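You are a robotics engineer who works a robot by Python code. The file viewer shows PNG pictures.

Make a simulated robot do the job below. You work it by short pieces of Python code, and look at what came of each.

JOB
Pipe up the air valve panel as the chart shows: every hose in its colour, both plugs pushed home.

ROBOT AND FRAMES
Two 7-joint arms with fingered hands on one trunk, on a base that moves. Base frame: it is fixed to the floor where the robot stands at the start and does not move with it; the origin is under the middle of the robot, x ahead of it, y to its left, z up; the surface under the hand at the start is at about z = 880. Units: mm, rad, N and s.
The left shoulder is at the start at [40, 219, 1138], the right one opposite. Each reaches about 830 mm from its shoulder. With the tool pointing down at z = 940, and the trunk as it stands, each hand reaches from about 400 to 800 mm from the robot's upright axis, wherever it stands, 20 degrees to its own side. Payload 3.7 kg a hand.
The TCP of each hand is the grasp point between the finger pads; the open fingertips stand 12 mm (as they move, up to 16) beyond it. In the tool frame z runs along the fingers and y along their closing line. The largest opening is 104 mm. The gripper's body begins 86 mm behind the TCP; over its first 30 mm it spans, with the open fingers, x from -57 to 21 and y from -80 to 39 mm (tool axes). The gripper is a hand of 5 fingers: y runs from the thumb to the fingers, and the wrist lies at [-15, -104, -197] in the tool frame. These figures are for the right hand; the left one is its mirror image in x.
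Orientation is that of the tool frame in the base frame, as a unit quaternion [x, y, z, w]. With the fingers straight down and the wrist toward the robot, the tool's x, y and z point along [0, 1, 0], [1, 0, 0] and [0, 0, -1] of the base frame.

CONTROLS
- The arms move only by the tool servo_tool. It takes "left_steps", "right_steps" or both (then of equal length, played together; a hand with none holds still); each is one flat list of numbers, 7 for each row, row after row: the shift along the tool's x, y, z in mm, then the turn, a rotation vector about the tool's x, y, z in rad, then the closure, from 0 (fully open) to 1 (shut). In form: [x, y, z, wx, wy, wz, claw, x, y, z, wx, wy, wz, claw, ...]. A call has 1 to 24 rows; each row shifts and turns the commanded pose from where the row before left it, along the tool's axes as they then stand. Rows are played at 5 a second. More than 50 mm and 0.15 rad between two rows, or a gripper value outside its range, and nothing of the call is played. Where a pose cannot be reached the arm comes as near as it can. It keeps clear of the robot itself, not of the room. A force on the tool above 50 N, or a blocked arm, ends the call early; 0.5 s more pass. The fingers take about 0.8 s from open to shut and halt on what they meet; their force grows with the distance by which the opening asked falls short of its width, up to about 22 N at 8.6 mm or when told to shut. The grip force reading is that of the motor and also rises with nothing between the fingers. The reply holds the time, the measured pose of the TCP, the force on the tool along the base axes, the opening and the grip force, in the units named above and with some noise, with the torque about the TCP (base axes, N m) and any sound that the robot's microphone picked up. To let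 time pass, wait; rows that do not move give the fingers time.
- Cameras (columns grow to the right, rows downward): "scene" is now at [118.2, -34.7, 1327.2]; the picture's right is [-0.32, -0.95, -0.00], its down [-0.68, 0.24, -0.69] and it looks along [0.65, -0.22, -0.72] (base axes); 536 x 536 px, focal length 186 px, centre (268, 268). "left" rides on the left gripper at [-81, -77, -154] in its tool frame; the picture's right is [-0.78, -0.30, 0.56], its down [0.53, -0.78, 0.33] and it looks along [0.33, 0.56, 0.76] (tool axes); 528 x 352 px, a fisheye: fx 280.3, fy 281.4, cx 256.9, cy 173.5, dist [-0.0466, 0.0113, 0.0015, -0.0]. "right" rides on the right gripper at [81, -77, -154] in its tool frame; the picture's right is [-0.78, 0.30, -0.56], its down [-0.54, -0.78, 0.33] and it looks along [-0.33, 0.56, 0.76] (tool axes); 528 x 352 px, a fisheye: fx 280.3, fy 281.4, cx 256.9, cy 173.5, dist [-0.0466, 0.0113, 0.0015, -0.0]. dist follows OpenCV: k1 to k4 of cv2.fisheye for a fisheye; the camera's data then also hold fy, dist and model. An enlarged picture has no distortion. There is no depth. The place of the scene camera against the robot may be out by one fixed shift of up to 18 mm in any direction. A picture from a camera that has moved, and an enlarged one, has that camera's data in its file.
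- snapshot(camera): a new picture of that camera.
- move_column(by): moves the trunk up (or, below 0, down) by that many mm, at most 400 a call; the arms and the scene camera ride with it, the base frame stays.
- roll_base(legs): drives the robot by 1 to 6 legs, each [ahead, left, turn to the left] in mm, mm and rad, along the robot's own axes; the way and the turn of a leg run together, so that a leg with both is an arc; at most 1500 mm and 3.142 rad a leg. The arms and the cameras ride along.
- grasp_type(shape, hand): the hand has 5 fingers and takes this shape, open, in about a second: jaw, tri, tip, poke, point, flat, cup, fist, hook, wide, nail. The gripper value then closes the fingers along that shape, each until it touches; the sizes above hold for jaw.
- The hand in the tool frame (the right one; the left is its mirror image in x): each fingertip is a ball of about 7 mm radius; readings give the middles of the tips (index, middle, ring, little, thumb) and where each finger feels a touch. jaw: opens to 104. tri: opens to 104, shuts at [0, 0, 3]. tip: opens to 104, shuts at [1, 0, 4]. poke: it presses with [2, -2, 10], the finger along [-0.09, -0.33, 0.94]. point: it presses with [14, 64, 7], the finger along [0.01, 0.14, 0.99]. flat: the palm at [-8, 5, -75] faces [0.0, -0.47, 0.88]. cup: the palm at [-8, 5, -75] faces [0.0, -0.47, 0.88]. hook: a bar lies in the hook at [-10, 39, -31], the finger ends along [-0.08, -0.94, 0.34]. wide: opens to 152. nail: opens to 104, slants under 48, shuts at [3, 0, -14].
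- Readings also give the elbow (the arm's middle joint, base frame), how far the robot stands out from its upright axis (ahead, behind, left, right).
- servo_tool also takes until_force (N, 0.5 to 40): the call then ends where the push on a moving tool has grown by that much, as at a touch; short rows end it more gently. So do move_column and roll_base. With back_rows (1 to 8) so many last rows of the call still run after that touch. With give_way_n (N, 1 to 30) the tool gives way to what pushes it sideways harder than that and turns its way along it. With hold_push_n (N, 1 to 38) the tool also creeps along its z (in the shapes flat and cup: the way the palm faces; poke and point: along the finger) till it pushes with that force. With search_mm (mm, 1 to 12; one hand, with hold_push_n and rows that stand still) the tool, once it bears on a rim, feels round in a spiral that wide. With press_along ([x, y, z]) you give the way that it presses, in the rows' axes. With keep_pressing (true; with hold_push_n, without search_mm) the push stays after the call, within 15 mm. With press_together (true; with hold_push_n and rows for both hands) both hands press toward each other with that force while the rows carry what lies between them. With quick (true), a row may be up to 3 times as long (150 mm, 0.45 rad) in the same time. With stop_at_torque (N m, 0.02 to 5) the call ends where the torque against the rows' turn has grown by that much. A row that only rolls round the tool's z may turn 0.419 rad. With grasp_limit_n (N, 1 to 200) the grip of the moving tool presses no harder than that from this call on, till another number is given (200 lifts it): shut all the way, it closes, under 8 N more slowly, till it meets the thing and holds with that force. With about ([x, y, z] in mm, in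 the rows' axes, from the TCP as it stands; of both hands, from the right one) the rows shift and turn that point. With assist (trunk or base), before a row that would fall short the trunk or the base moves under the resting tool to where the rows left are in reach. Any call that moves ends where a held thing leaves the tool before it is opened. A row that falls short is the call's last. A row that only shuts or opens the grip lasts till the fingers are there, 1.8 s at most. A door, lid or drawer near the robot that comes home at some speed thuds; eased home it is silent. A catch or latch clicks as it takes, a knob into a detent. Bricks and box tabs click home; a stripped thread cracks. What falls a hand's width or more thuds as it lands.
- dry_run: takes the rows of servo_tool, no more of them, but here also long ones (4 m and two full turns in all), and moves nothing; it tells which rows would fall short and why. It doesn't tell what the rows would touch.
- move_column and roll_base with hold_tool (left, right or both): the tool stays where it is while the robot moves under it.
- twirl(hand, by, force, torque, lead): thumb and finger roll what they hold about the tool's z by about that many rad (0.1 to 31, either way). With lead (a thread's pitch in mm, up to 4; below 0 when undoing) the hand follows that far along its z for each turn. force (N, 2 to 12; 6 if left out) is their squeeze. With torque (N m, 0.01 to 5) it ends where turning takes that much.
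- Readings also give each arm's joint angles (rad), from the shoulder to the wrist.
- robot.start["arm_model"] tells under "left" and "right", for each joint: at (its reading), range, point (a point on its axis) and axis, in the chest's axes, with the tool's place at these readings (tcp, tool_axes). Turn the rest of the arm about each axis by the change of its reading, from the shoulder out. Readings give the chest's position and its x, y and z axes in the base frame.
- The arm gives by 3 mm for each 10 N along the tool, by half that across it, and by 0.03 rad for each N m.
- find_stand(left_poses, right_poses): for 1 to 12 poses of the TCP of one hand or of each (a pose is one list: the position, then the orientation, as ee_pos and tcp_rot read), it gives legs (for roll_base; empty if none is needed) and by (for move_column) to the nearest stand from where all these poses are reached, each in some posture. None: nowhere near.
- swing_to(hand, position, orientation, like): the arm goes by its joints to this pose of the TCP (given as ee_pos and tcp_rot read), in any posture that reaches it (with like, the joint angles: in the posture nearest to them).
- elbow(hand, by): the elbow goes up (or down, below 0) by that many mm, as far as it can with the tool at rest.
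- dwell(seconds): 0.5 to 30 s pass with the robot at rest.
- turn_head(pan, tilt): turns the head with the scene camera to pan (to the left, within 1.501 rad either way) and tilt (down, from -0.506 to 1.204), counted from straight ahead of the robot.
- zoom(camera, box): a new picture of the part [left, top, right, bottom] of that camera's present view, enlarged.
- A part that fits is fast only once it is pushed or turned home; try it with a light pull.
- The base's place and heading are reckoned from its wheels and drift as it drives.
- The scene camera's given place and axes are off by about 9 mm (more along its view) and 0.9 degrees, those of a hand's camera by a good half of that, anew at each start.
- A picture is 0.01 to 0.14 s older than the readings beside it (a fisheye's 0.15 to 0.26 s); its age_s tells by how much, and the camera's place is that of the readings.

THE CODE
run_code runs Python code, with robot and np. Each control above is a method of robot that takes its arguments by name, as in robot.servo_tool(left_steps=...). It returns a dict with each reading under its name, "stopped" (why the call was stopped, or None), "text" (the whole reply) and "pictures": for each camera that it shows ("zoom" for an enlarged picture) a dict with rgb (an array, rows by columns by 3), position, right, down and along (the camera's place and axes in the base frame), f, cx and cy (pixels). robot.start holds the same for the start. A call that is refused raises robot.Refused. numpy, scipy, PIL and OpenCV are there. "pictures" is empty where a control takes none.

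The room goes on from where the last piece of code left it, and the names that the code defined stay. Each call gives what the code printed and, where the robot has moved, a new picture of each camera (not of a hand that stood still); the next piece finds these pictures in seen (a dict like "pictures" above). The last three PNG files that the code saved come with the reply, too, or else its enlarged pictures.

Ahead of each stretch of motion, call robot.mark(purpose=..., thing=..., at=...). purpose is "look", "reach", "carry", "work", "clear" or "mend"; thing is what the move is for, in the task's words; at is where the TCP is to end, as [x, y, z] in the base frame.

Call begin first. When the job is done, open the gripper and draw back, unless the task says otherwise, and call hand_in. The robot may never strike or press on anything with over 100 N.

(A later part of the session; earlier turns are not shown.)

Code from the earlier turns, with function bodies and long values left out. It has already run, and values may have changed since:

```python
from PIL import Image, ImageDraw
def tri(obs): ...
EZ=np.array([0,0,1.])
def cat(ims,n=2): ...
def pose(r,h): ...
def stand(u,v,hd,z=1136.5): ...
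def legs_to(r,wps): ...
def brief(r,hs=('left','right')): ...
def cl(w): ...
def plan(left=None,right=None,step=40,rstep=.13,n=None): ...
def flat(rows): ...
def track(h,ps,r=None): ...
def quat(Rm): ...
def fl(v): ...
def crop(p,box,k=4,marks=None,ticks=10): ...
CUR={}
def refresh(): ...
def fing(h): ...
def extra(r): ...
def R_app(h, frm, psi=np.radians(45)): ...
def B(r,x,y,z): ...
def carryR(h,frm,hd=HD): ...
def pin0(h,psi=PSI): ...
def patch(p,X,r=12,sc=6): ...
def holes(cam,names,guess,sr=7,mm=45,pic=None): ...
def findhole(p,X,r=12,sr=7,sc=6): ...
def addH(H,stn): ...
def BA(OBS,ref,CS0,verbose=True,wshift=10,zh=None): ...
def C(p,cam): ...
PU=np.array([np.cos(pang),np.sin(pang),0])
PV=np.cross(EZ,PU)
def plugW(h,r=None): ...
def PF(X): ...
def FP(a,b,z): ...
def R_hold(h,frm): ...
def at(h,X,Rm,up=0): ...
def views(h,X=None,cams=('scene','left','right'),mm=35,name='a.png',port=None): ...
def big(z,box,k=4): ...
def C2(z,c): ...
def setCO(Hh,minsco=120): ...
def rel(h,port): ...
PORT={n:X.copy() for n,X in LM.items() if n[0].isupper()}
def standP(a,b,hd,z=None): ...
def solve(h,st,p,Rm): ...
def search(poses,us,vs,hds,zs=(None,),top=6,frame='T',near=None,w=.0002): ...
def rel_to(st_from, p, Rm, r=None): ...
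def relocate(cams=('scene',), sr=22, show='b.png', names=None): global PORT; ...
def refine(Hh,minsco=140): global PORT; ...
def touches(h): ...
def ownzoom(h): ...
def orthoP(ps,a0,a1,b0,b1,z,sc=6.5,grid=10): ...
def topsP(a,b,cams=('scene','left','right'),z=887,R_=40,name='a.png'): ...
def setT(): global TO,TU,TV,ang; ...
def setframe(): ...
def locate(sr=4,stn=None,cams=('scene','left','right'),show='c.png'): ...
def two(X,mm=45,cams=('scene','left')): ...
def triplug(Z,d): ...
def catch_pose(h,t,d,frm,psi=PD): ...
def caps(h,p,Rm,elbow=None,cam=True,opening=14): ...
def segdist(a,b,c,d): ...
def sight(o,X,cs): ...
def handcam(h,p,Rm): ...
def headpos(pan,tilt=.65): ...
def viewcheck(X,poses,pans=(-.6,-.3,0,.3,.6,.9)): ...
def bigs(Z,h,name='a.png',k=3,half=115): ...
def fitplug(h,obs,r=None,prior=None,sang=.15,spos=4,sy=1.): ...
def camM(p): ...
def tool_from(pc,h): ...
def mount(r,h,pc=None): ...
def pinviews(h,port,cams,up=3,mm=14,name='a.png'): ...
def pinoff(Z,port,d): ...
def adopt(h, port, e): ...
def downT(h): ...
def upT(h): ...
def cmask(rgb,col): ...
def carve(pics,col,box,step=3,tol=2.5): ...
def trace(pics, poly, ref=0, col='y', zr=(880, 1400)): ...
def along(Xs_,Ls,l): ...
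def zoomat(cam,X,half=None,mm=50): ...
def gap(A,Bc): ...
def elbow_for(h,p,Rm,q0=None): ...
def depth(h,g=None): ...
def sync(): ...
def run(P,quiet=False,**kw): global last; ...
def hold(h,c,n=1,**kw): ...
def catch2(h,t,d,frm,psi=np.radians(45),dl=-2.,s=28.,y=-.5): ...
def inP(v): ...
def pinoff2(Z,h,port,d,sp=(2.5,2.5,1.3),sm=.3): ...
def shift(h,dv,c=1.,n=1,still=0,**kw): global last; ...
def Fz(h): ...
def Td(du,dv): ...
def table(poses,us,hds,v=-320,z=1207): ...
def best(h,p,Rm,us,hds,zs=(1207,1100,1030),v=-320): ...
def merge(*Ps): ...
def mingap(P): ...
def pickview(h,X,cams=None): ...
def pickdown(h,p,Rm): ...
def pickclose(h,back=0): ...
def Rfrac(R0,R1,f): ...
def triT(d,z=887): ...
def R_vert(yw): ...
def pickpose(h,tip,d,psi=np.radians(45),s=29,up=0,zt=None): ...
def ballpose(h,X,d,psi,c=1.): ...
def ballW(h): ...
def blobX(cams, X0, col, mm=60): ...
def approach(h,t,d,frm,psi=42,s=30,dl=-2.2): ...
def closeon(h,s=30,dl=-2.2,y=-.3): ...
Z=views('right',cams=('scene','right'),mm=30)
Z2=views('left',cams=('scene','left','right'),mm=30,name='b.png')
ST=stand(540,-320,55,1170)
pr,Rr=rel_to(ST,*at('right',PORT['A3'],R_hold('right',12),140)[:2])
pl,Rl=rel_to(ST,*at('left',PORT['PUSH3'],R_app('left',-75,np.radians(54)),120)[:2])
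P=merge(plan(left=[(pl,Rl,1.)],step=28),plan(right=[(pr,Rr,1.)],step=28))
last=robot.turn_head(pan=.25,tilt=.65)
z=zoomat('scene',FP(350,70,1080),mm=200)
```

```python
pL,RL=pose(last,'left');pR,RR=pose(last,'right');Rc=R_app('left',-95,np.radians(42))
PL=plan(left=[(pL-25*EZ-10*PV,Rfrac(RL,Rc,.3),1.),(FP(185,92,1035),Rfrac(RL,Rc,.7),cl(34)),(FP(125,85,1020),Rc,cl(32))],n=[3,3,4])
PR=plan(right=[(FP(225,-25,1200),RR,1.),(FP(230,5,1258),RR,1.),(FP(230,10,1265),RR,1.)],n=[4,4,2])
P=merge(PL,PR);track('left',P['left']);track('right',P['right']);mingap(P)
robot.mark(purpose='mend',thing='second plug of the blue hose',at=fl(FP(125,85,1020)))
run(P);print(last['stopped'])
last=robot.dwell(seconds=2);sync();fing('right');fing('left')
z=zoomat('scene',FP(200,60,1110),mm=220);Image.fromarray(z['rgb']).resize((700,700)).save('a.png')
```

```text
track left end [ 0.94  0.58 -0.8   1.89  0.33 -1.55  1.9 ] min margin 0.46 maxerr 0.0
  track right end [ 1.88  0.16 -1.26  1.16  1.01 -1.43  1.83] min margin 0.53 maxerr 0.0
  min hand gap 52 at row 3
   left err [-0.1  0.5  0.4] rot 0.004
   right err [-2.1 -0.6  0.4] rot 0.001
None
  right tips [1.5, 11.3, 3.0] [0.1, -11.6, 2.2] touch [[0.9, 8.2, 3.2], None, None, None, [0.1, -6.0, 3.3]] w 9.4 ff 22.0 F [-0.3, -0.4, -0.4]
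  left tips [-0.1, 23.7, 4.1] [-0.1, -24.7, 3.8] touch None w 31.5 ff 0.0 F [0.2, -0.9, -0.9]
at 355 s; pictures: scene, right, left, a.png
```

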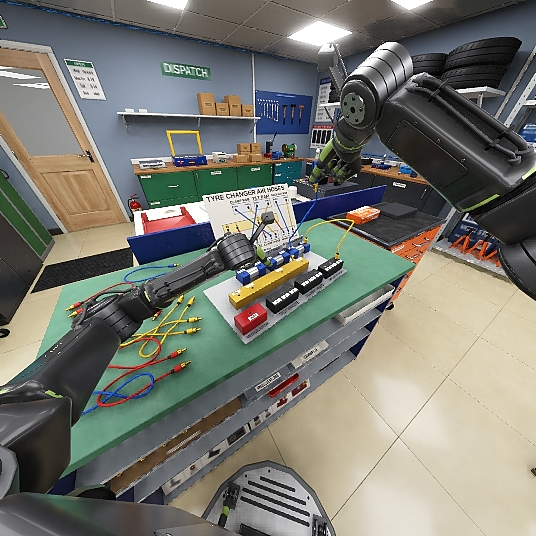

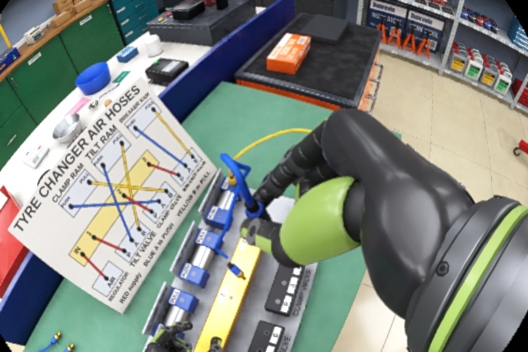

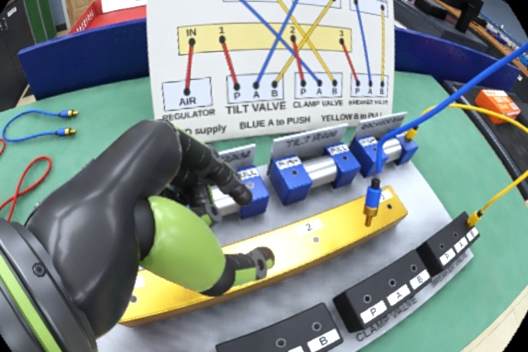

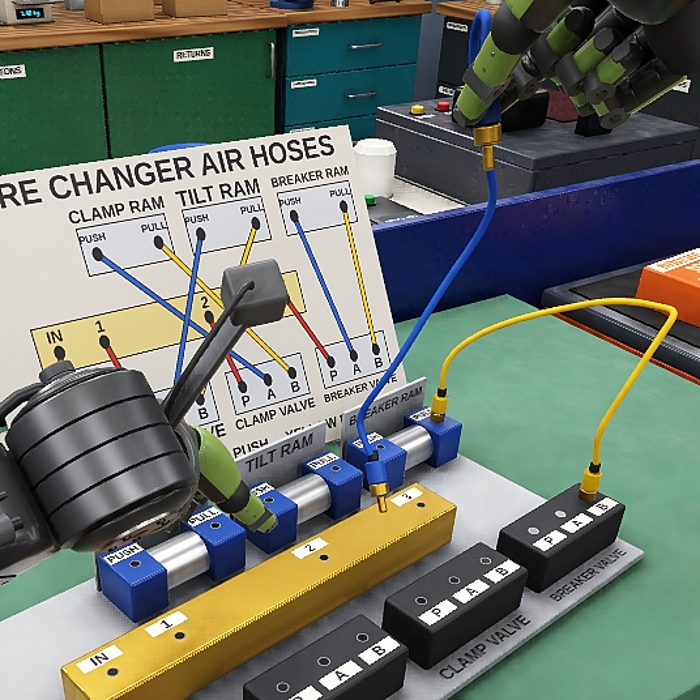

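```python
def hang(pix,mm=35):
    refresh();X,e=tri([(C(CUR[c],c),*uv) for c,uv in pix.items()]);print(PF(X),e)
    Z={c:zoomat(c,X,mm=mm) for c in pix};cat([crop(Z[c],(0,0,520,520),1,ticks=25) for c in Z],len(Z)).save('a.png');return Z
Z=hang({'left':(372,204),'right':(237,271)})
Z['scene']=zoomat('scene',tri([(C(CUR[c],c),*uv) for c,uv in {'left':(372,204),'right':(237,271)}.items()])[0],mm=35)
cat([crop(Z[c],(0,0,520,520),1,ticks=25) for c in Z],len(Z)).save('a.png')
```

```text
[245.8  75.6 991.2] [0.2, 0.2]
at 357 s; pictures: a.png
```

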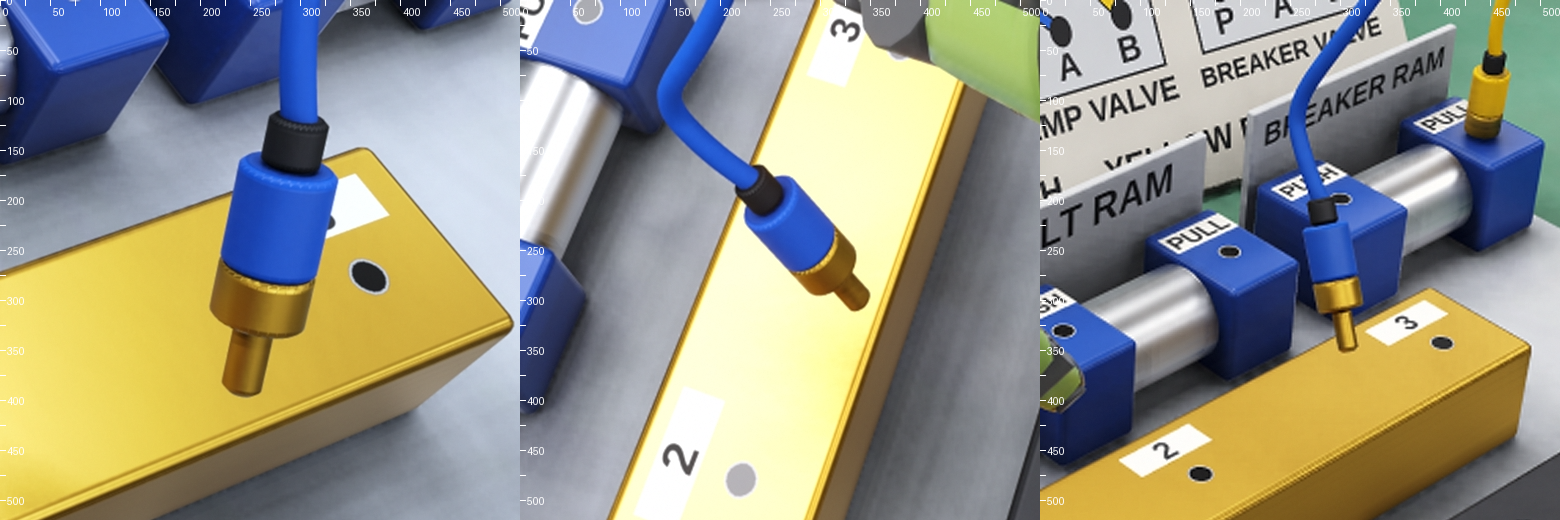

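```python
t_,d_=triplug(Z,{'left':((241,390),(299,120)),'right':((338,299),(234,184)),'scene':((309,349),(282,201))})
for f in(-70,-85,-100,-115):
    p1,R1,n1=catch2('left',t_,d_,f,np.radians(42),dl=-2,s=30);e=elbow_for('left',p1,R1);cs=caps('left',p1,R1,e[0],opening=30)
    print(f,'margin %.2f'%e[1],'zmin %.0f'%min(min(a[2],b[2])-r for a,b,r in cs),'gap %.0f'%gap(cs,caps('right',*pose(last,'right'),last['right_elbow']))[0],'chart',max(PF(x)[1]+r-(236+.45*(x[2]-880)) for a,b,r in cs for x in(a,b)).round())
```

```text
tip [245.6  61.3 971.3] dir [-0.16 -0.5  -0.85] len 45.7 [0.3, 0.4, 0.7] [1.2, 0.7, 0.7]
-70 margin 0.28 zmin 980 gap 7 chart -183.0
-85 margin 0.42 zmin 979 gap 42 chart -171.0
-100 margin 0.59 zmin 978 gap 84 chart -159.0
-115 margin 0.65 zmin 978 gap 105 chart -128.0
at 357 s; pictures: none, as the robot has not moved
```

```python
def approach(h,t,d,frm,psi=42,s=30,dl=-2.0,cams=None):
    p1,R1,n1=catch2(h,t,d,frm,np.radians(psi),dl=dl,s=s,y=-.5)
    P=plan(**{h:[(p1-32*n1,R1,cl(32)),(p1-8*n1,R1,cl(32)),(p1,R1,cl(32))]},step=24);track(h,P[h]);mingap(P)
    robot.mark(purpose='reach',thing='hanging plug of the hose',at=fl(p1))
    run(P);fing(h)
    return views(h,cams=cams or ('scene','left','right'),mm=30)
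Z=approach('left',t_,d_,-105)
```

```text
track left end [ 1.31  0.29 -0.94  0.94  1.04 -1.26  1.59] min margin 0.54 maxerr 0.0
  min hand gap 84 at row 2
   left err [ 1.2 -2.1 -0.5] rot 0.003
  left tips [-0.1, 23.7, 4.1] [-0.1, -24.7, 3.8] touch None w 31.5 ff 0.0 F [0.1, 0.3, 0.5]
views ['scene', 'left', 'right']
at 360 s; pictures: scene, left, a.png
```

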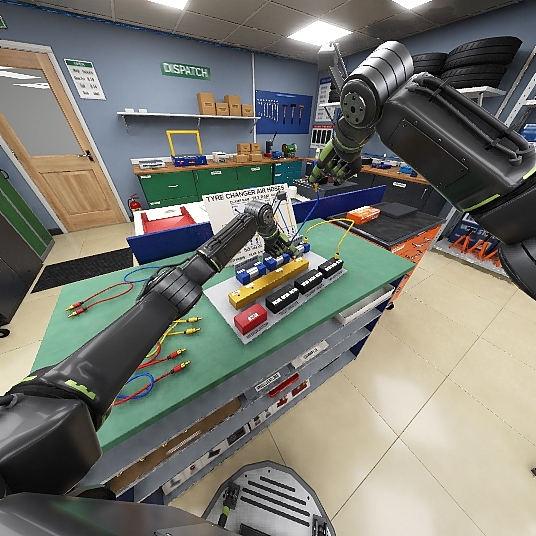

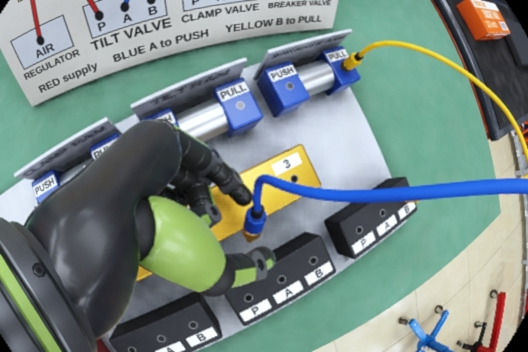

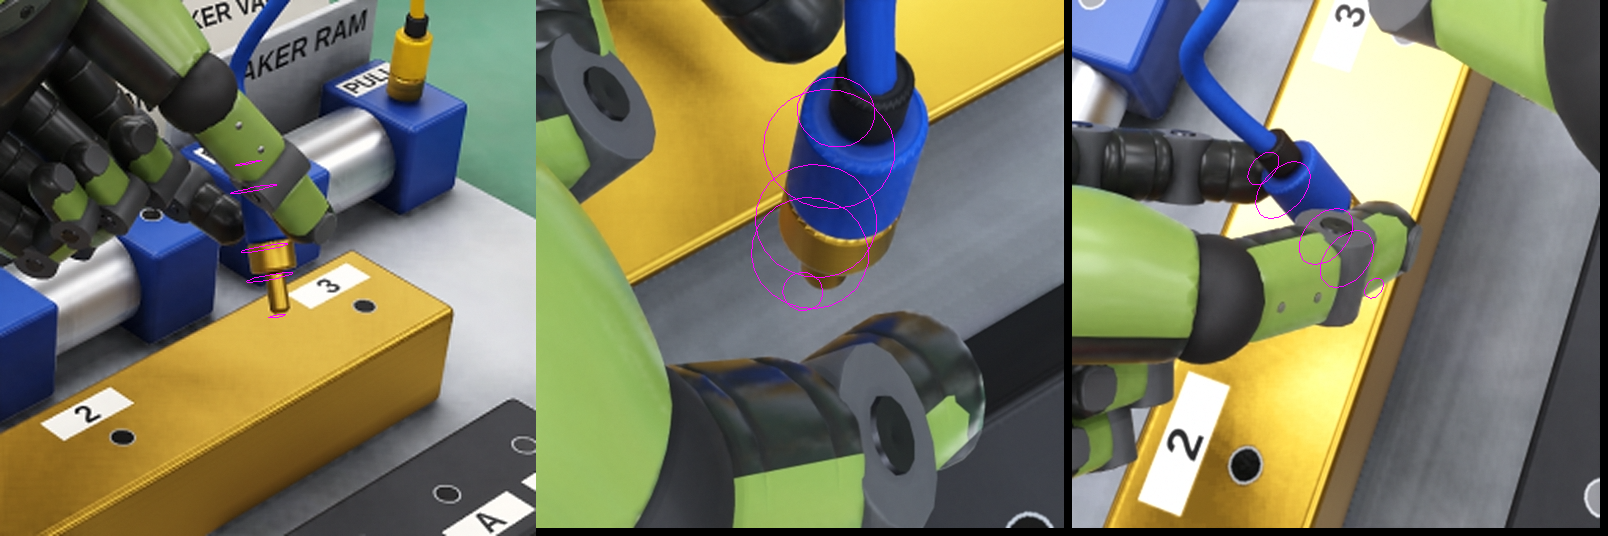

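```python
fitplug('left',[(Z['left'],'left',47,(336,82)),(Z['left'],'left',39,(328,122)),(Z['left'],'left',0,(288,272)),(Z['scene'],'scene',0,(281,311)),(Z['scene'],'scene',12,(275,274)),(Z['right'],'right',39,(220,169))],sy=10,spos=6)
closeon('left',dl=-1.8)
Z=views('left',mm=30)
```

```text
left tip [18.4  1.3 26. ] centre [-2.7  0.9  4.6] y0 -0.5 psi 44.5 side 0.7 res/sigma [ 0.5  0.5  0.2  0.2 -0.4 -0.2  0.1  0.5  0.4 -0.8 -0.8  0. ]
   left depth offset 2.0 (+ is outward), grip 29.1 from tip, y 0.9
   left depth offset -2.2 (+ is outward), grip 30.2 from tip, y -0.7
  left tips [-1.3, 10.8, 4.2] [-0.4, -11.1, 1.7] touch [[-1.0, 7.6, 3.1], None, None, None, [0.3, -5.5, 2.3]] w 9.7 ff 22.1 F [0.0, -0.2, -0.7]
views ['scene', 'left', 'right']
at 364 s; pictures: scene, left, a.png
```

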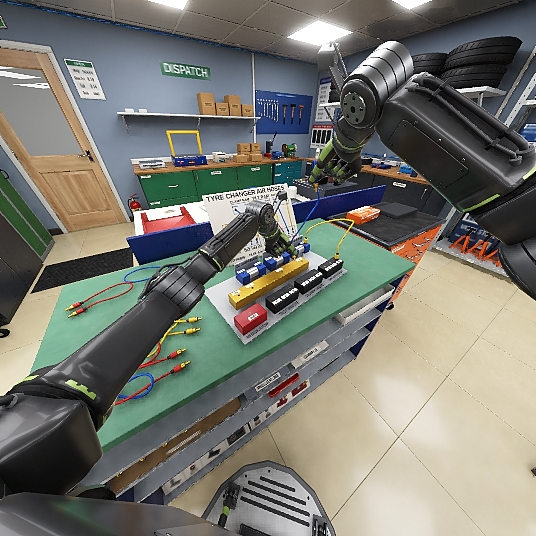

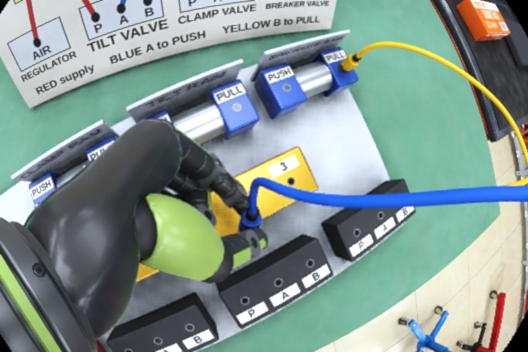

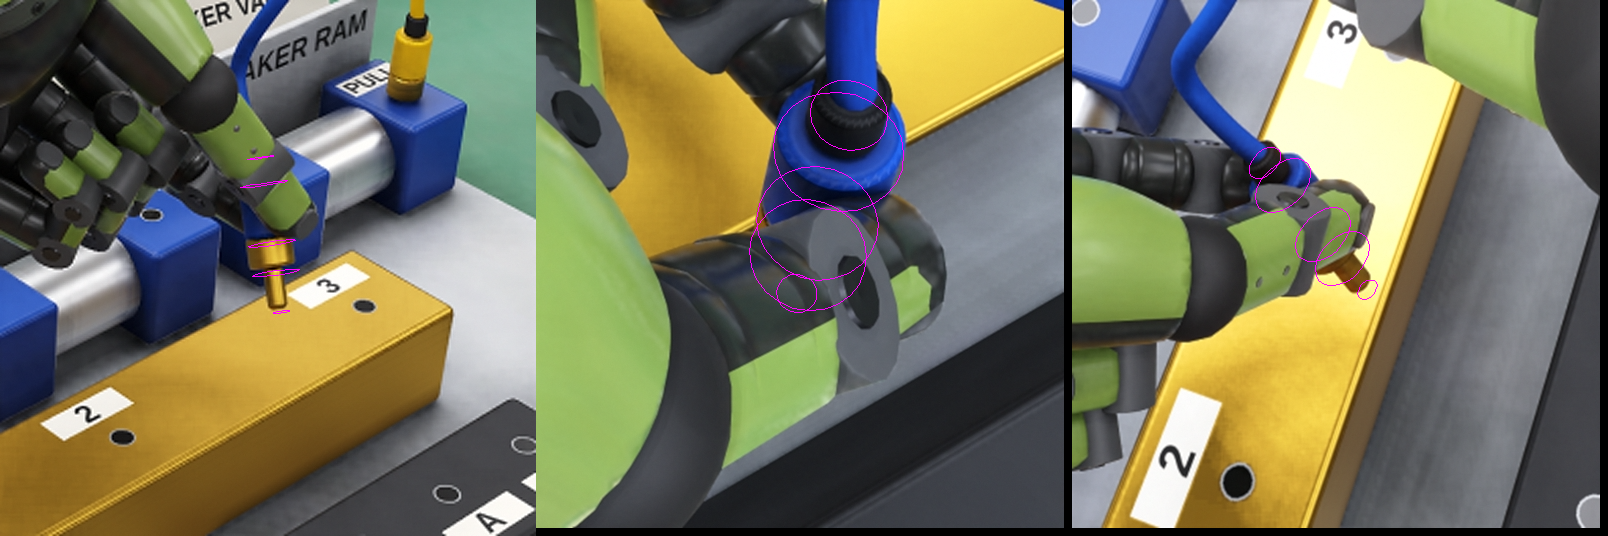

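```python
fitplug('left',[(Z['left'],'left',47,(319,102)),(Z['left'],'left',39,(306,138)),(Z['scene'],'scene',0,(277,308)),(Z['scene'],'scene',12,(272,267)),(Z['right'],'right',0,(286,282)),(Z['right'],'right',47,(192,154))]);depth('left')
def vc(ST,X,poses,**kw):
    # viewcheck as if the base stood at ST
    Xr=rel_to(ST,X,np.eye(3))[0];viewcheck(Xr,{h:rel_to(ST,*p[:2]) for h,p in poses.items()},**kw)
for st in((540,-320,55),(600,-320,60)):
  ST=stand(*st,1175);print(st,'left at PUSH3')
  for fr,Xr in((12,PORT['A3']+130*EZ),(45,PORT['A3']+60*EZ+20*PV)):
    vc(ST,PORT['PUSH3']+3*EZ,{'left':at('left',PORT['PUSH3'],R_hold('left',-80),3),'right':at('right',Xr,R_hold('right',fr))},pans=(-.3,0,.3,.6))
  print('right at A3')
  for fr in(0,25):
    vc(ST,PORT['A3']+3*EZ,{'right':at('right',PORT['A3'],R_hold('right',fr),3),'left':(FP(290,120,1000),R_app('left',-110,np.radians(55)))},pans=(-.3,0,.3,.6))
```

```text
left tip [21.1  2.3 23. ] centre [-0.3  0.6  2. ] y0 0.5 psi 45.7 side 3.3 res/sigma [ 0.3 -0.   0.3 -0.2 -0.2 -0.4  0.5  0.8  0.1  0.1 -0.2  0.3]
   left depth offset -1.5 (+ is outward), grip 29.0 from tip, y 0.7
(540, -320, 55) left at PUSH3
  margins {'left': ('0.70', '0'), 'right': ('0.36', '0')}
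  scene sight by pan {-0.3: 9.1, 0: 7.4, 0.3: 1.7, 0.6: -6.2}
  cam left px [251.3 239.1] sight -4.3 az 51 el 66 dist 219
  cam right px [148.  244.8] sight -2.2 az 74 el 56 dist 401
  hand gap 94
  margins {'left': ('0.70', '0'), 'right': ('0.80', '0')}
  scene sight by pan {-0.3: 9.1, 0: 7.4, 0.3: 1.7, 0.6: -6.2}
  cam left px [251.3 239.1] sight -4.3 az 51 el 66 dist 219
  cam right px [179.4 175. ] sight 1.8 az 84 el 49 dist 348
  hand gap 100
right at A3
  margins {'right': ('0.41', '0'), 'left': ('0.73', '0')}
  scene sight by pan {-0.3: -28.2, 0: -17.5, 0.3: -5.8, 0.6: 4.8}
  cam right px [260.3 243.8] sight -6.7 az 18 el 68 dist 222
  cam left px [380.1 295.6] sight 6.7 az -30 el 45 dist 314
  hand gap 131
  margins {'right': ('0.76', '0'), 'left': ('0.73', '0')}
  scene sight by pan {-0.3: 9.0, 0: 8.4, 0.3: 8.2, 0.6: 8.4}
  cam right px [260.3 243.8] sight -6.7 az 43 el 68 dist 222
  cam left px [380.1 295.6] sight 9.5 az -30 el 45 dist 314
  hand gap 135
(600, -320, 60) left at PUSH3
  margins {'left': ('0.71', '0'), 'right': ('0.19', '0')}
  scene sight by pan {-0.3: 9.6, 0: 7.4, 0.3: 6.1, 0.6: 4.7}
  cam left px [251.3 239.1] sight -4.3 az 46 el 66 dist 219
  cam right px [148.  244.8] sight -2.2 az 69 el 56 dist 401
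  hand gap 94
  margins {'left': ('0.71', '0'), 'right': ('0.81', '0')}
  scene sight by pan {-0.3: 9.6, 0: 7.4, 0.3: 6.1, 0.6: 4.7}
  cam left px [251.3 239.1] sight -4.3 az 46 el 66 dist 219
  cam right px [179.4 175. ] sight 1.8 az 79 el 49 dist 348
  hand gap 100
right at A3
  margins {'right': ('0.28', '0'), 'left': ('0.70', '0')}
  scene sight by pan {-0.3: -44.5, 0: -32.6, 0.3: -20.7, 0.6: -10.2}
  cam right px [260.3 243.8] sight -6.7 az 13 el 68 dist 222
  cam left px [380.1 295.6] sight 6.7 az -35 el 45 dist 314
  hand gap 131
  margins {'right': ('0.62', '0'), 'left': ('0.70', '0')}
  scene sight by pan {-0.3: 4.6, 0: 6.5, 0.3: 7.6, 0.6: 7.8}
  cam right px [260.3 243.8] sight -6.7 az 38 el 68 dist 222
  cam left px [380.1 295.6] sight 9.5 az -35 el 45 dist 314
  hand gap 135
at 364 s; pictures: none, as the robot has not moved
```

```python
ST=stand(540,-320,55,1175)
pl,Rl=rel_to(ST,*at('left',PORT['PUSH3']-8*PV,R_hold('left',-80),60)[:2]);pr,Rr=rel_to(ST,*at('right',PORT['A3']-25*PU+10*PV,R_hold('right',40),75)[:2])
P=merge(plan(left=[(pl,Rl,1.)],step=25),plan(right=[(pr,Rr,1.)],step=25));print(len(P['left']))
track('left',P['left']);track('right',P['right']);mingap(P)
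robot.mark(purpose='carry',thing='blue hose to BREAKER RAM PUSH and BREAKER VALVE A',at=fl(PORT['PUSH3']+90*EZ))
run(P);fing('left');fing('right')
if not last['stopped']:
    last=robot.roll_base(legs=legs_to(last,[(540,-322,55)]));print(last['stopped'],extra(last))
    last=robot.turn_head(pan=-.05,tilt=.65);sync();brief(last);fing('left');fing('right')
```

```text
10
  track left end [ 1.16  0.45 -1.    1.51  0.38 -1.37  2.06] min margin 0.64 maxerr 0.0
  track right end [ 1.34  0.51 -1.23  1.65  0.95 -1.01  1.53] min margin 0.56 maxerr 0.0
  min hand gap 66 at row 2
   left err [-0.8 -0.3  1.8] rot 0.005
   right err [ 1.1 -0.9 -0.8] rot 0.004
  left tips [-1.0, 10.6, 3.4] [-1.3, -11.2, 2.1] touch [[-1.1, 8.2, 2.7], None, None, None, [-1.2, -6.4, 3.2]] w 9.7 ff 22.0 F [-0.1, 0.0, -0.7]
  right tips [1.5, 11.3, 3.0] [0.1, -11.6, 2.2] touch [[1.1, 8.1, 2.5], None, None, None, [0.3, -5.7, 2.3]] w 9.4 ff 21.7 F [0.2, 0.4, 0.2]
None []
t 371.2 stopped None base T [ 541.5 -319.9] hd 54.9 chest z 1175.9
  left T [ 828.4  314.6 1022.3] F [0.2, 0.6, -0.3] w 9.7 ff 22.2 q [ 1.12  0.44 -0.94  1.52  0.34 -1.39  2.02]
  right T [ 865.5  171.7 1039.8] F [-0.9, 0.0, -0.3] w 9.4 ff 22.2 q [ 1.33  0.51 -1.22  1.66  0.93 -1.02  1.53]
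  left tips [-1.0, 10.6, 3.4] [-1.3, -11.2, 2.1] touch [[-1.2, 8.0, 3.0], None, None, None, [-0.7, -5.2, 3.4]] w 9.7 ff 22.2 F [0.2, 0.6, -0.3]
  right tips [1.5, 11.3, 3.0] [0.1, -11.6, 2.2] touch [[1.1, 8.1, 3.0], None, None, None, [-0.5, -5.8, 3.2]] w 9.4 ff 22.2 F [-0.9, 0.0, -0.3]
at 371 s; pictures: scene, right, left
```

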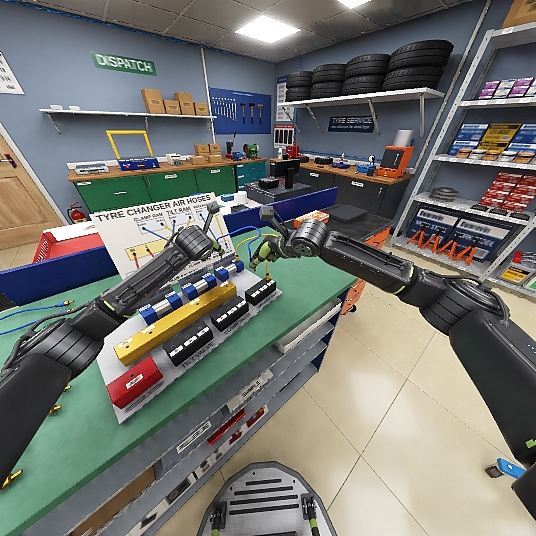

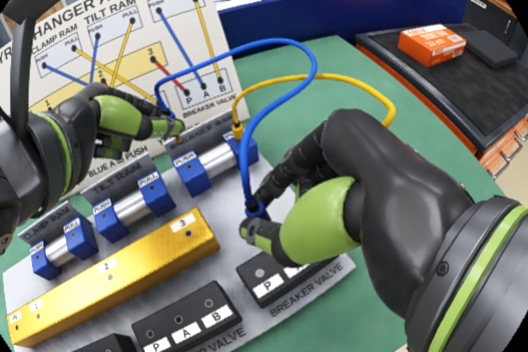

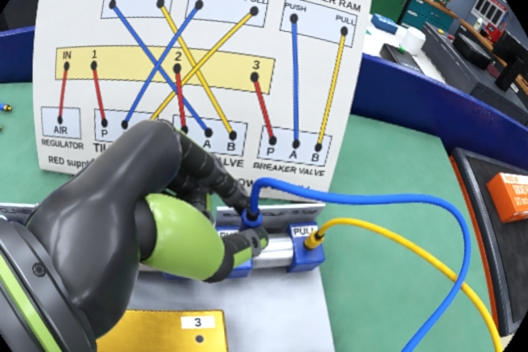

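```python
relocate(show='c.png');g=locate(show=None)
Z=views('left',mm=30,name='a.png');Z2=views('right',mm=30,name='b.png');rel('left','PUSH3');rel('right','A3')
```

```text
coarse: score 437 th 0.000 shift -1.7 1.7
refine th 0.0015 shift [-0.4 -0. ] s A1 0.4 -0.1 | s A2 0.4 -0.2 | s A3 0.4 -0.1 | s AIR -0.2 0.1 | s B1 0.4 -0.0 | s B2 0.4 -0.1 | s IN -0.3 -0.1 | s M1 -0.6 0.1 | s M2 0.2 -0.4 | s M3 0.4 -0.1 | s P1 -0.7 -0.6 | s P2 0.4 -0.3 | s P3 0.4 -0.2 | s PULL1 0.4 0.5 | s PULL2 0.7 -0.1 | s PUSH1 0.0 -0.1 | s PUSH2 0.2 0.5 | s PUSH3 0.5 -0.2 | l M3 1.2 -0.9 | r A2 0.1 -0.2 | r B2 0.1 -0.1 | r IN -1.4 0.2 | r M1 -1.3 0.1 | r M3 -0.1 -0.1 | r P2 0.1 -0.3 | r P3 0.1 -0.0 | r PULL1 -0.5 1.0 | r PULL2 0.0 0.3 | r PUSH1 -1.1 0.4 | r PUSH2 -0.6 0.9 | r PUSH3 0.0 0.2
views ['scene', 'left', 'right']
views ['scene', 'right']
   left PUSH3 pin [  0.9 -13.1  60.5] tilt -0.2 -0.0 F [ 0.2  0.6 -0.3]
   right A3 pin [-24.5   7.3  74.7] tilt 0.0 -0.1 F [-0.9 -0.1 -0.3]
at 371 s; pictures: c.png, a.png, b.png
```

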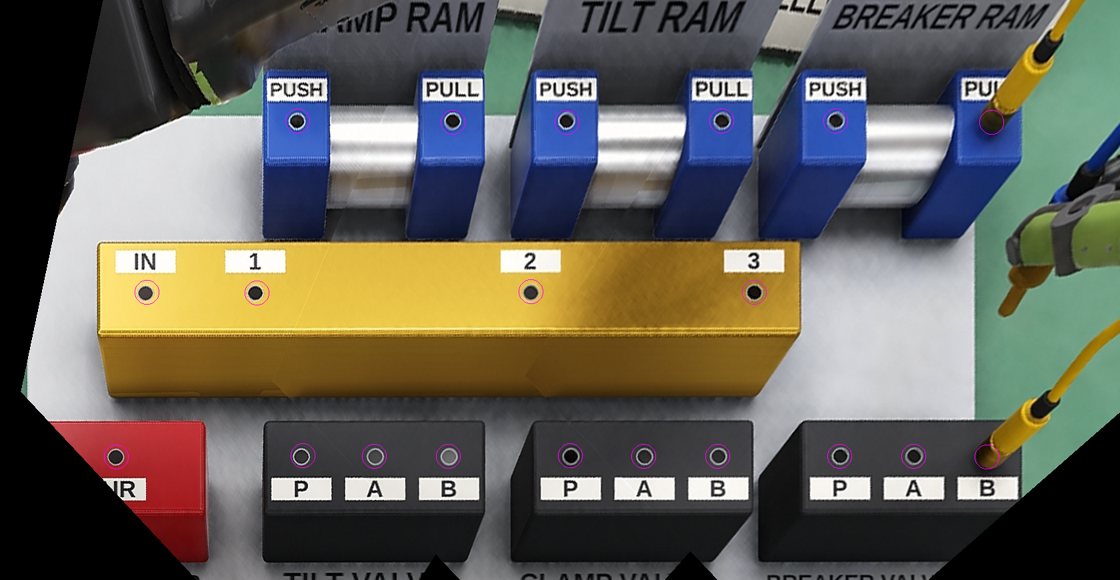

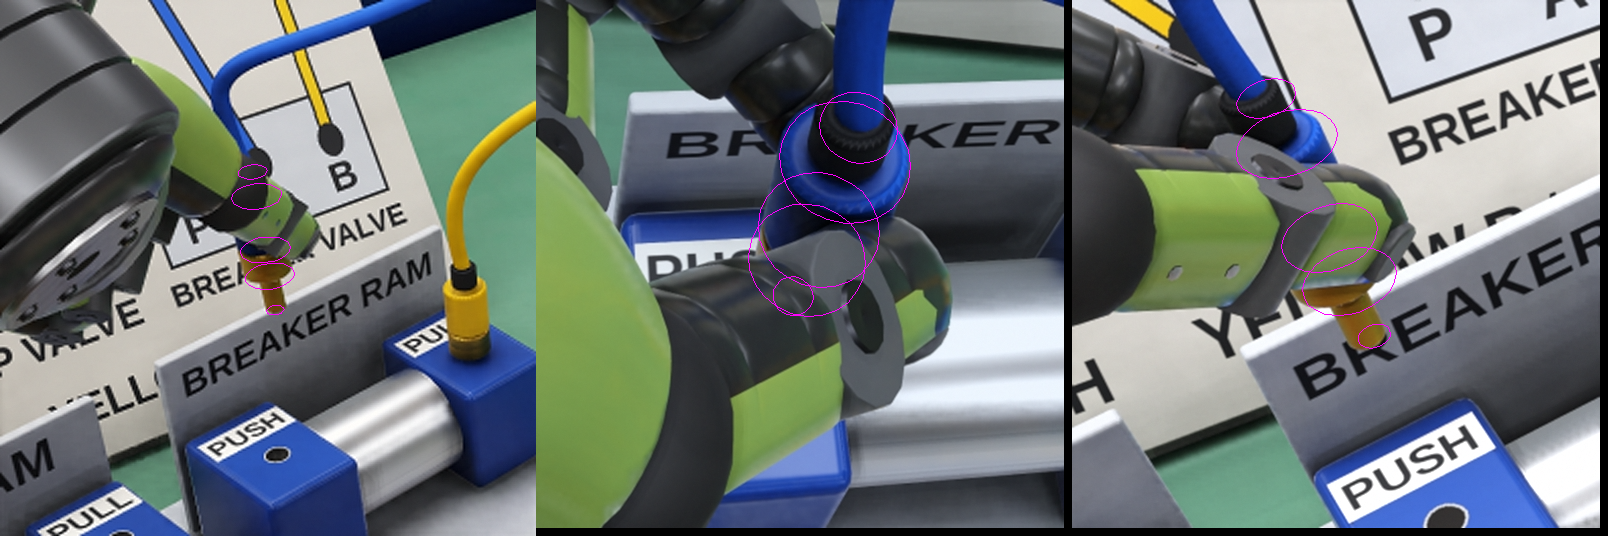

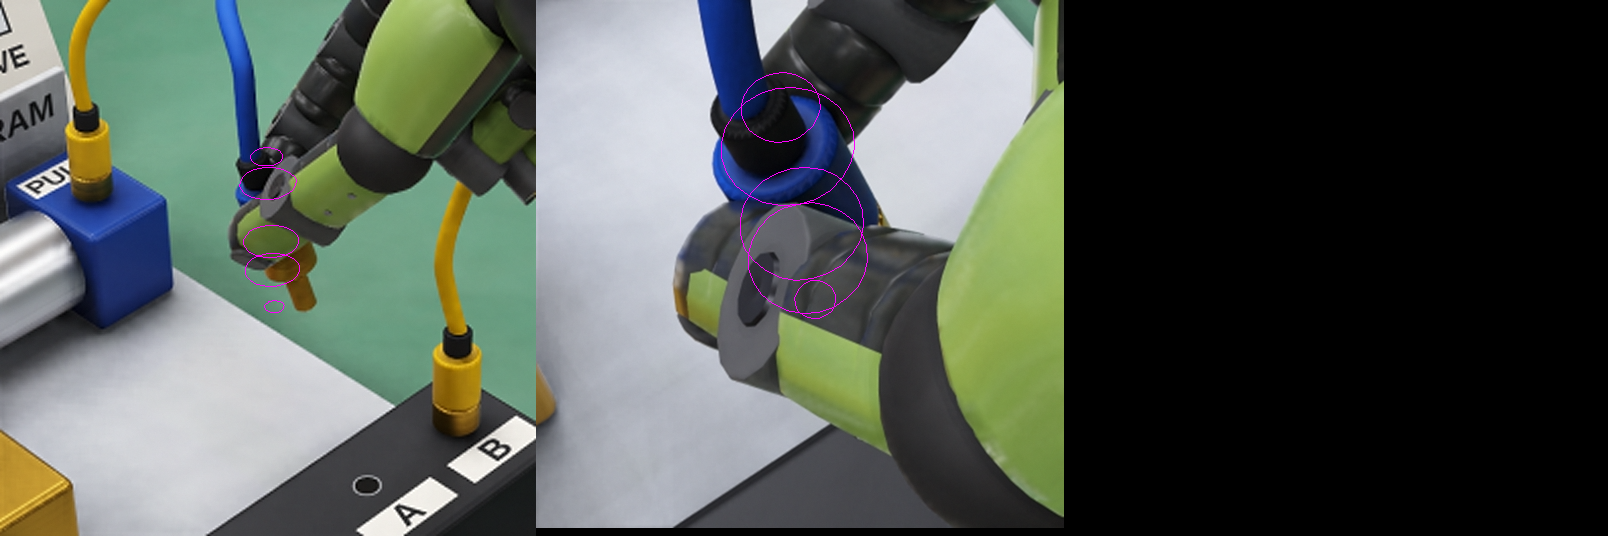

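```python
fitplug('left',[(Z['left'],'left',47,(321,127)),(Z['left'],'left',39,(309,160)),(Z['scene'],'scene',0,(276,309)),(Z['scene'],'scene',47,(255,157)),(Z['right'],'right',0,(294,337)),(Z['right'],'right',47,(180,95))]);depth('left')
fitplug('right',[(Z2['right'],'right',47,(215,111)),(Z2['right'],'right',39,(240,148)),(Z2['scene'],'scene',0,(306,305)),(Z2['scene'],'scene',47,(251,164))],sang=.3);depth('right')
RL=R_hold('left',-78)
robot.mark(purpose='carry',thing='blue plug to BREAKER RAM PUSH',at=fl(at('left',PORT['PUSH3'],RL,3)[0]))
P=merge(plan(left=[at('left',PORT['PUSH3']-3*PV,RL,22),at('left',PORT['PUSH3'],RL,3.5)],step=14),plan(right=[at('right',PORT['A3']-12*PU+10*PV,R_app('right',40,np.radians(48)),50)],step=14))
run(P);rel('left','PUSH3');fing('left')
Z=pinviews('left','PUSH3',('scene','right'))
```

```text
left tip [20.5 -0.5 19.4] centre [-1.6 -1.1 -0.8] y0 0.6 psi 47.6 side 1.0 res/sigma [ 0.4 -0.4  0.1 -0.  -0.3 -1.4 -1.5  3.4  0.   0.8  1.3 -2.1]
   left depth offset -2.7 (+ is outward), grip 26.1 from tip, y -1.0
right tip [-28.7   2.5  21.8] centre [-4.1  0.5  4.8] y0 0.5 psi 55.4 side 3.7 res/sigma [-0.4 -0.  -0.2  0.  -0.   0.   0.3 -0.1]
   right depth offset -1.8 (+ is outward), grip 34.5 from tip, y 0.3
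   left err [-1.6  2.8  1. ] rot 0.008
   right err [ 0.1 -0.5 -0.1] rot 0.004
   left PUSH3 pin [-1.7  2.9  4.5] tilt -0.2 0.3 F [ 0.5  0.2 -0.1]
  left tips [-1.0, 10.6, 3.4] [-1.3, -11.2, 2.1] touch [[-1.3, 8.1, 3.0], None, None, None, [-1.3, -6.7, 3.4]] w 9.7 ff 22.1 F [0.5, 0.2, -0.1]
at 374 s; pictures: scene, right, left, a.png
```

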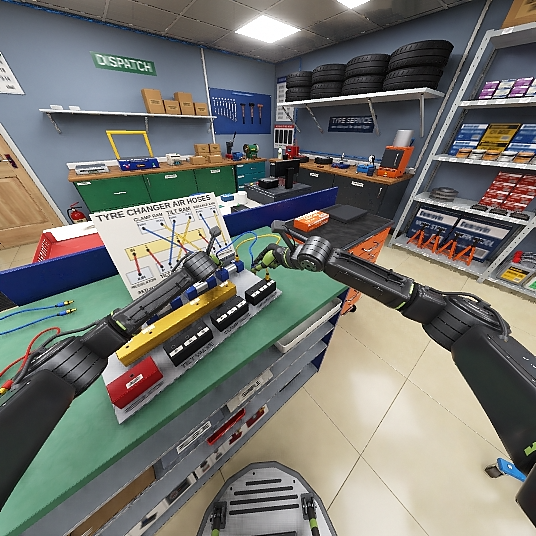

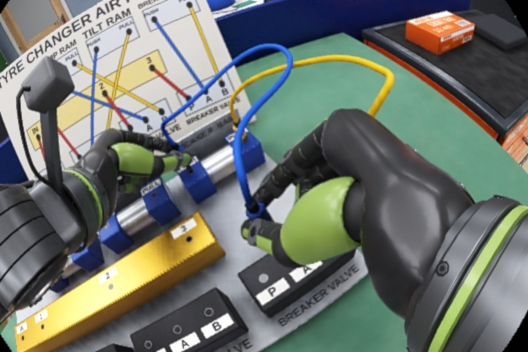

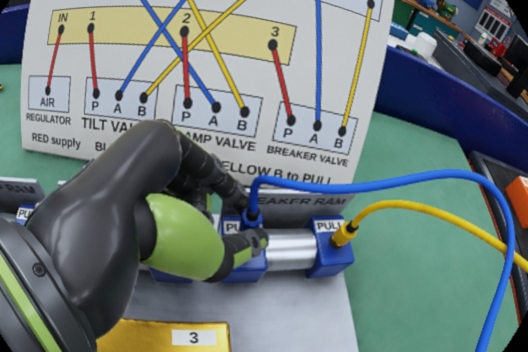

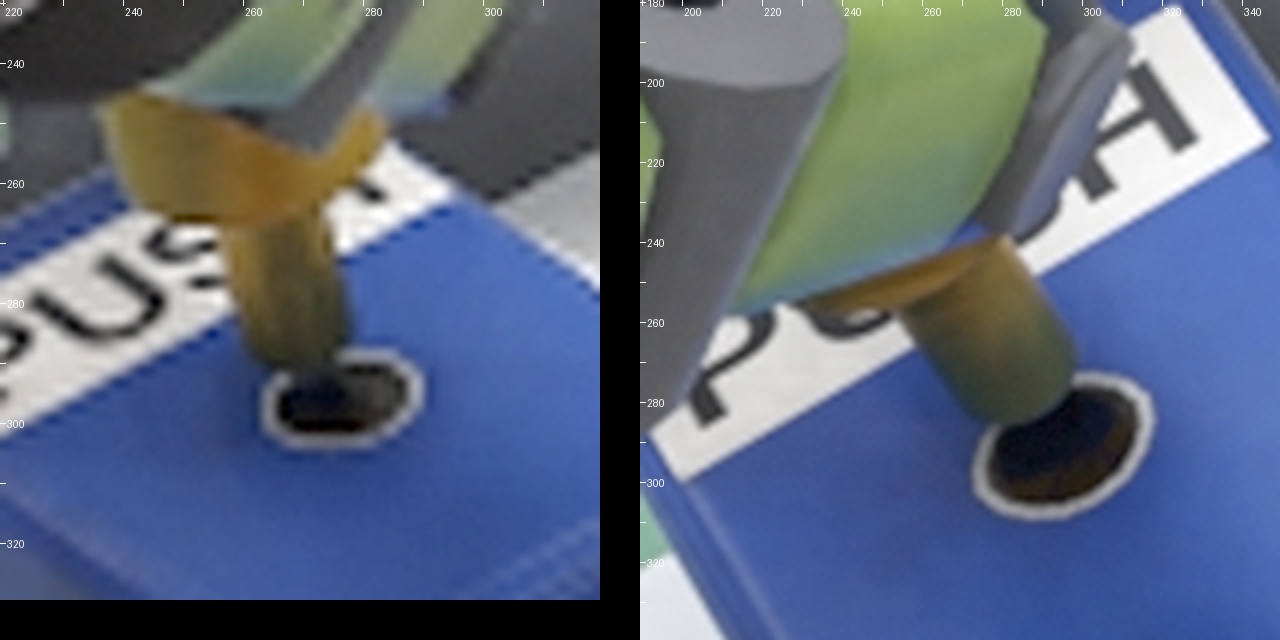

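```python
e=pinoff2(Z,'left','PUSH3',{'scene':((269.5,287),(277,296)),'right':((285,273),(295.5,291))})
def enter(h,port,e,R=None,bias=(0,0)):
    adopt(h,port,e);Rm=R if R is not None else pose(last,h)[1];X=PORT[port]+bias[0]*PU+bias[1]*PV
    robot.mark(purpose='work',thing='plug into '+port,at=fl(at(h,X,Rm,-12)[0]))
    run({h:[at(h,X,Rm,2.5)]},quiet=True);rel(h,port)
    run({h:[at(h,X,Rm,u) for u in(0,-3,-6,-9)]},until_force=4,quiet=True);rel(h,port);fing(h)
enter('left','PUSH3',e)
Z=pinviews('left','PUSH3',('scene','right'))
```

```text
pin offset [-0.2  2.8  1.7] model [-1.7  2.9  4.5] res/sig [ 0.6 -0.  -2.2  0.6 -0.6 -0.8  0.3] sd [0.3 0.7 0.6]
   left PUSH3 pin [ 0.7 -0.5  2.6] tilt -0.2 0.2 F [0.4 0.  0. ]
  >> ["stopped in row 4 (left hand): the force on the tool changed by as much as was asked; the commanded pose now lies on the row's line, as far along as the tool got"]
   left PUSH3 pin [-0.1  0.4 -4.6] tilt 0.0 0.4 F [-0.2  0.2  1. ]
  left tips [-1.0, 10.6, 3.4] [-2.1, -10.9, 2.0] touch [[-0.9, 7.8, 2.3], None, None, None, [-2.2, -6.2, 3.0]] w 9.8 ff 22.1 F [-0.2, 0.2, 1.0]
at 376 s; pictures: scene, left, a.png
```

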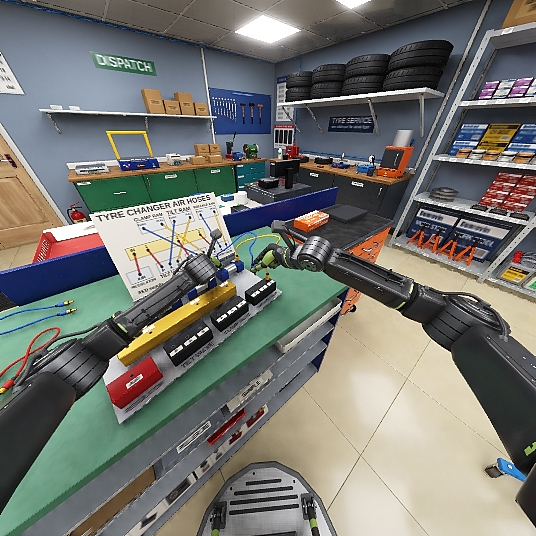

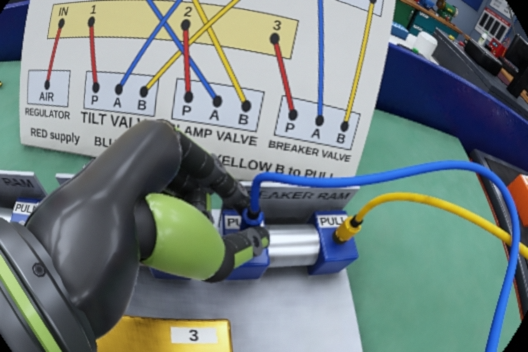

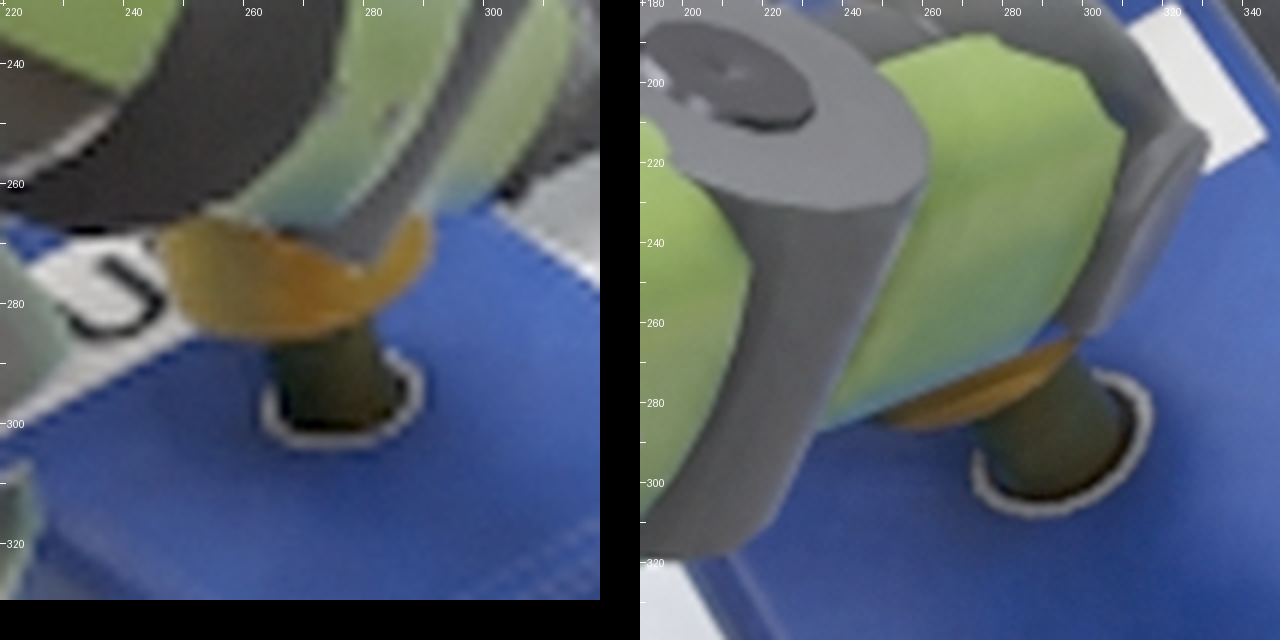

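```python
def press(h,port,N=21,side=3.5,n=5,still=3):
    global last
    last=robot.servo_tool(**{h+'_steps':flat([[0,-side/n,0,0,0,0,1.]]*n+[[0,0,0,0,0,0,1.]]*still)},hold_push_n=N,press_along=downT(h));ex=extra(last);print('  >>',ex);sync()
    rel(h,port);fing(h);return any('snap' in e for e in ex)
ok=press('left','PUSH3')
Z=pinviews('left','PUSH3',('scene','right'))
```

```text
>> ['heard: snap']
   left PUSH3 pin [  0.8  -1.5 -18.1] tilt 1.0 1.3 F [-1.9  3.3 20.1]
  left tips [-1.9, 11.4, 4.4] [-3.1, -11.2, 1.9] touch [[-2.4, 7.7, 3.5], None, None, None, [-2.4, -5.3, 1.7]] w 9.8 ff 22.6 F [-1.7, 3.4, 20.1]
at 378 s; pictures: scene, left, a.png
```

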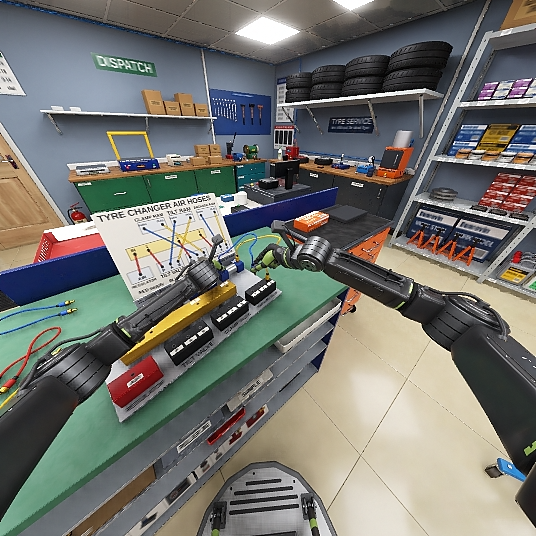

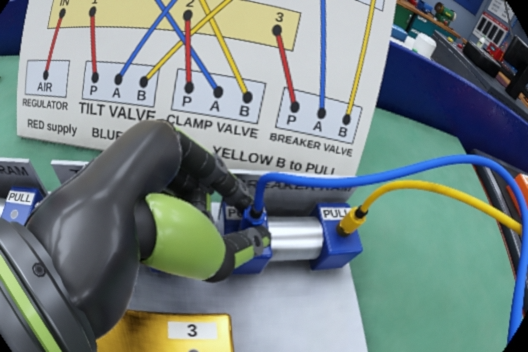

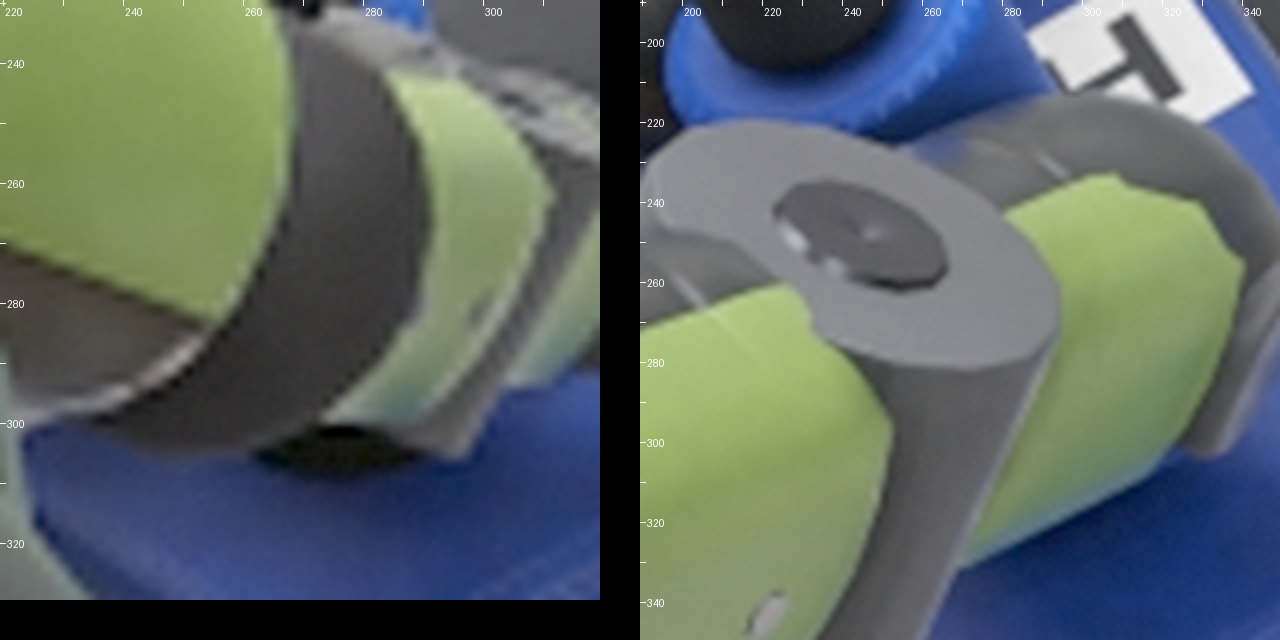

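```python
def pullcheck(h,port,side=3.5,k=.72,F=4):
    Rm=pose(last,h)[1];z0=pose(last,h)[0][2]
    robot.mark(purpose='work',thing='light pull on the plug in '+port,at=fl(pose(last,h)[0]+6*EZ))
    shift(h,(Fz(h)+F)*k*EZ+side*Rm[:,1],n=4,still=2);print('  pull F %.1f rise %.1f'%(Fz(h),pose(last,h)[0][2]-z0))
    if Fz(h)>-2:
        shift(h,(Fz(h)+F)*k*EZ,n=1,still=2);print('  pull F %.1f rise %.1f'%(Fz(h),pose(last,h)[0][2]-z0))
    rel(h,port);fing(h)
pullcheck('left','PUSH3')
Z=pinviews('left','PUSH3',('scene','right'),mm=22)
print(solve('right',stand(541,-320,55,1176),*at('right',PORT['A3'],R_hold('right',25),3)[:2])[0])
cs=caps('right',*at('right',PORT['A3'],R_hold('right',25),-14)[:2]);print([(np.round(PF(x)).tolist(),r) for a,b,r in cs for x in(a,b) if x[2]-r<945])
```

```text
pull F 3.2 rise 3.6
  pull F -4.3 rise 4.3
   left PUSH3 pin [  1.9  -1.7 -13.8] tilt -0.4 0.1 F [ 0.4 -2.9 -4.7]
  left tips [-1.5, 10.8, 3.9] [-1.0, -10.9, 2.4] touch [[-1.2, 6.9, 3.1], None, None, None, [-1.6, -5.7, 1.7]] w 9.3 ff 22.1 F [0.2, -2.9, -4.7]
0.6
[([387.0, -4.0, 952.0], 8.5), ([407.0, 6.0, 950.0], 8), ([452.0, -57.0, 947.0], 9), ([427.0, -62.0, 953.0], 9), ([452.0, -57.0, 947.0], 10)]
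at 380 s; pictures: scene, left, a.png
```

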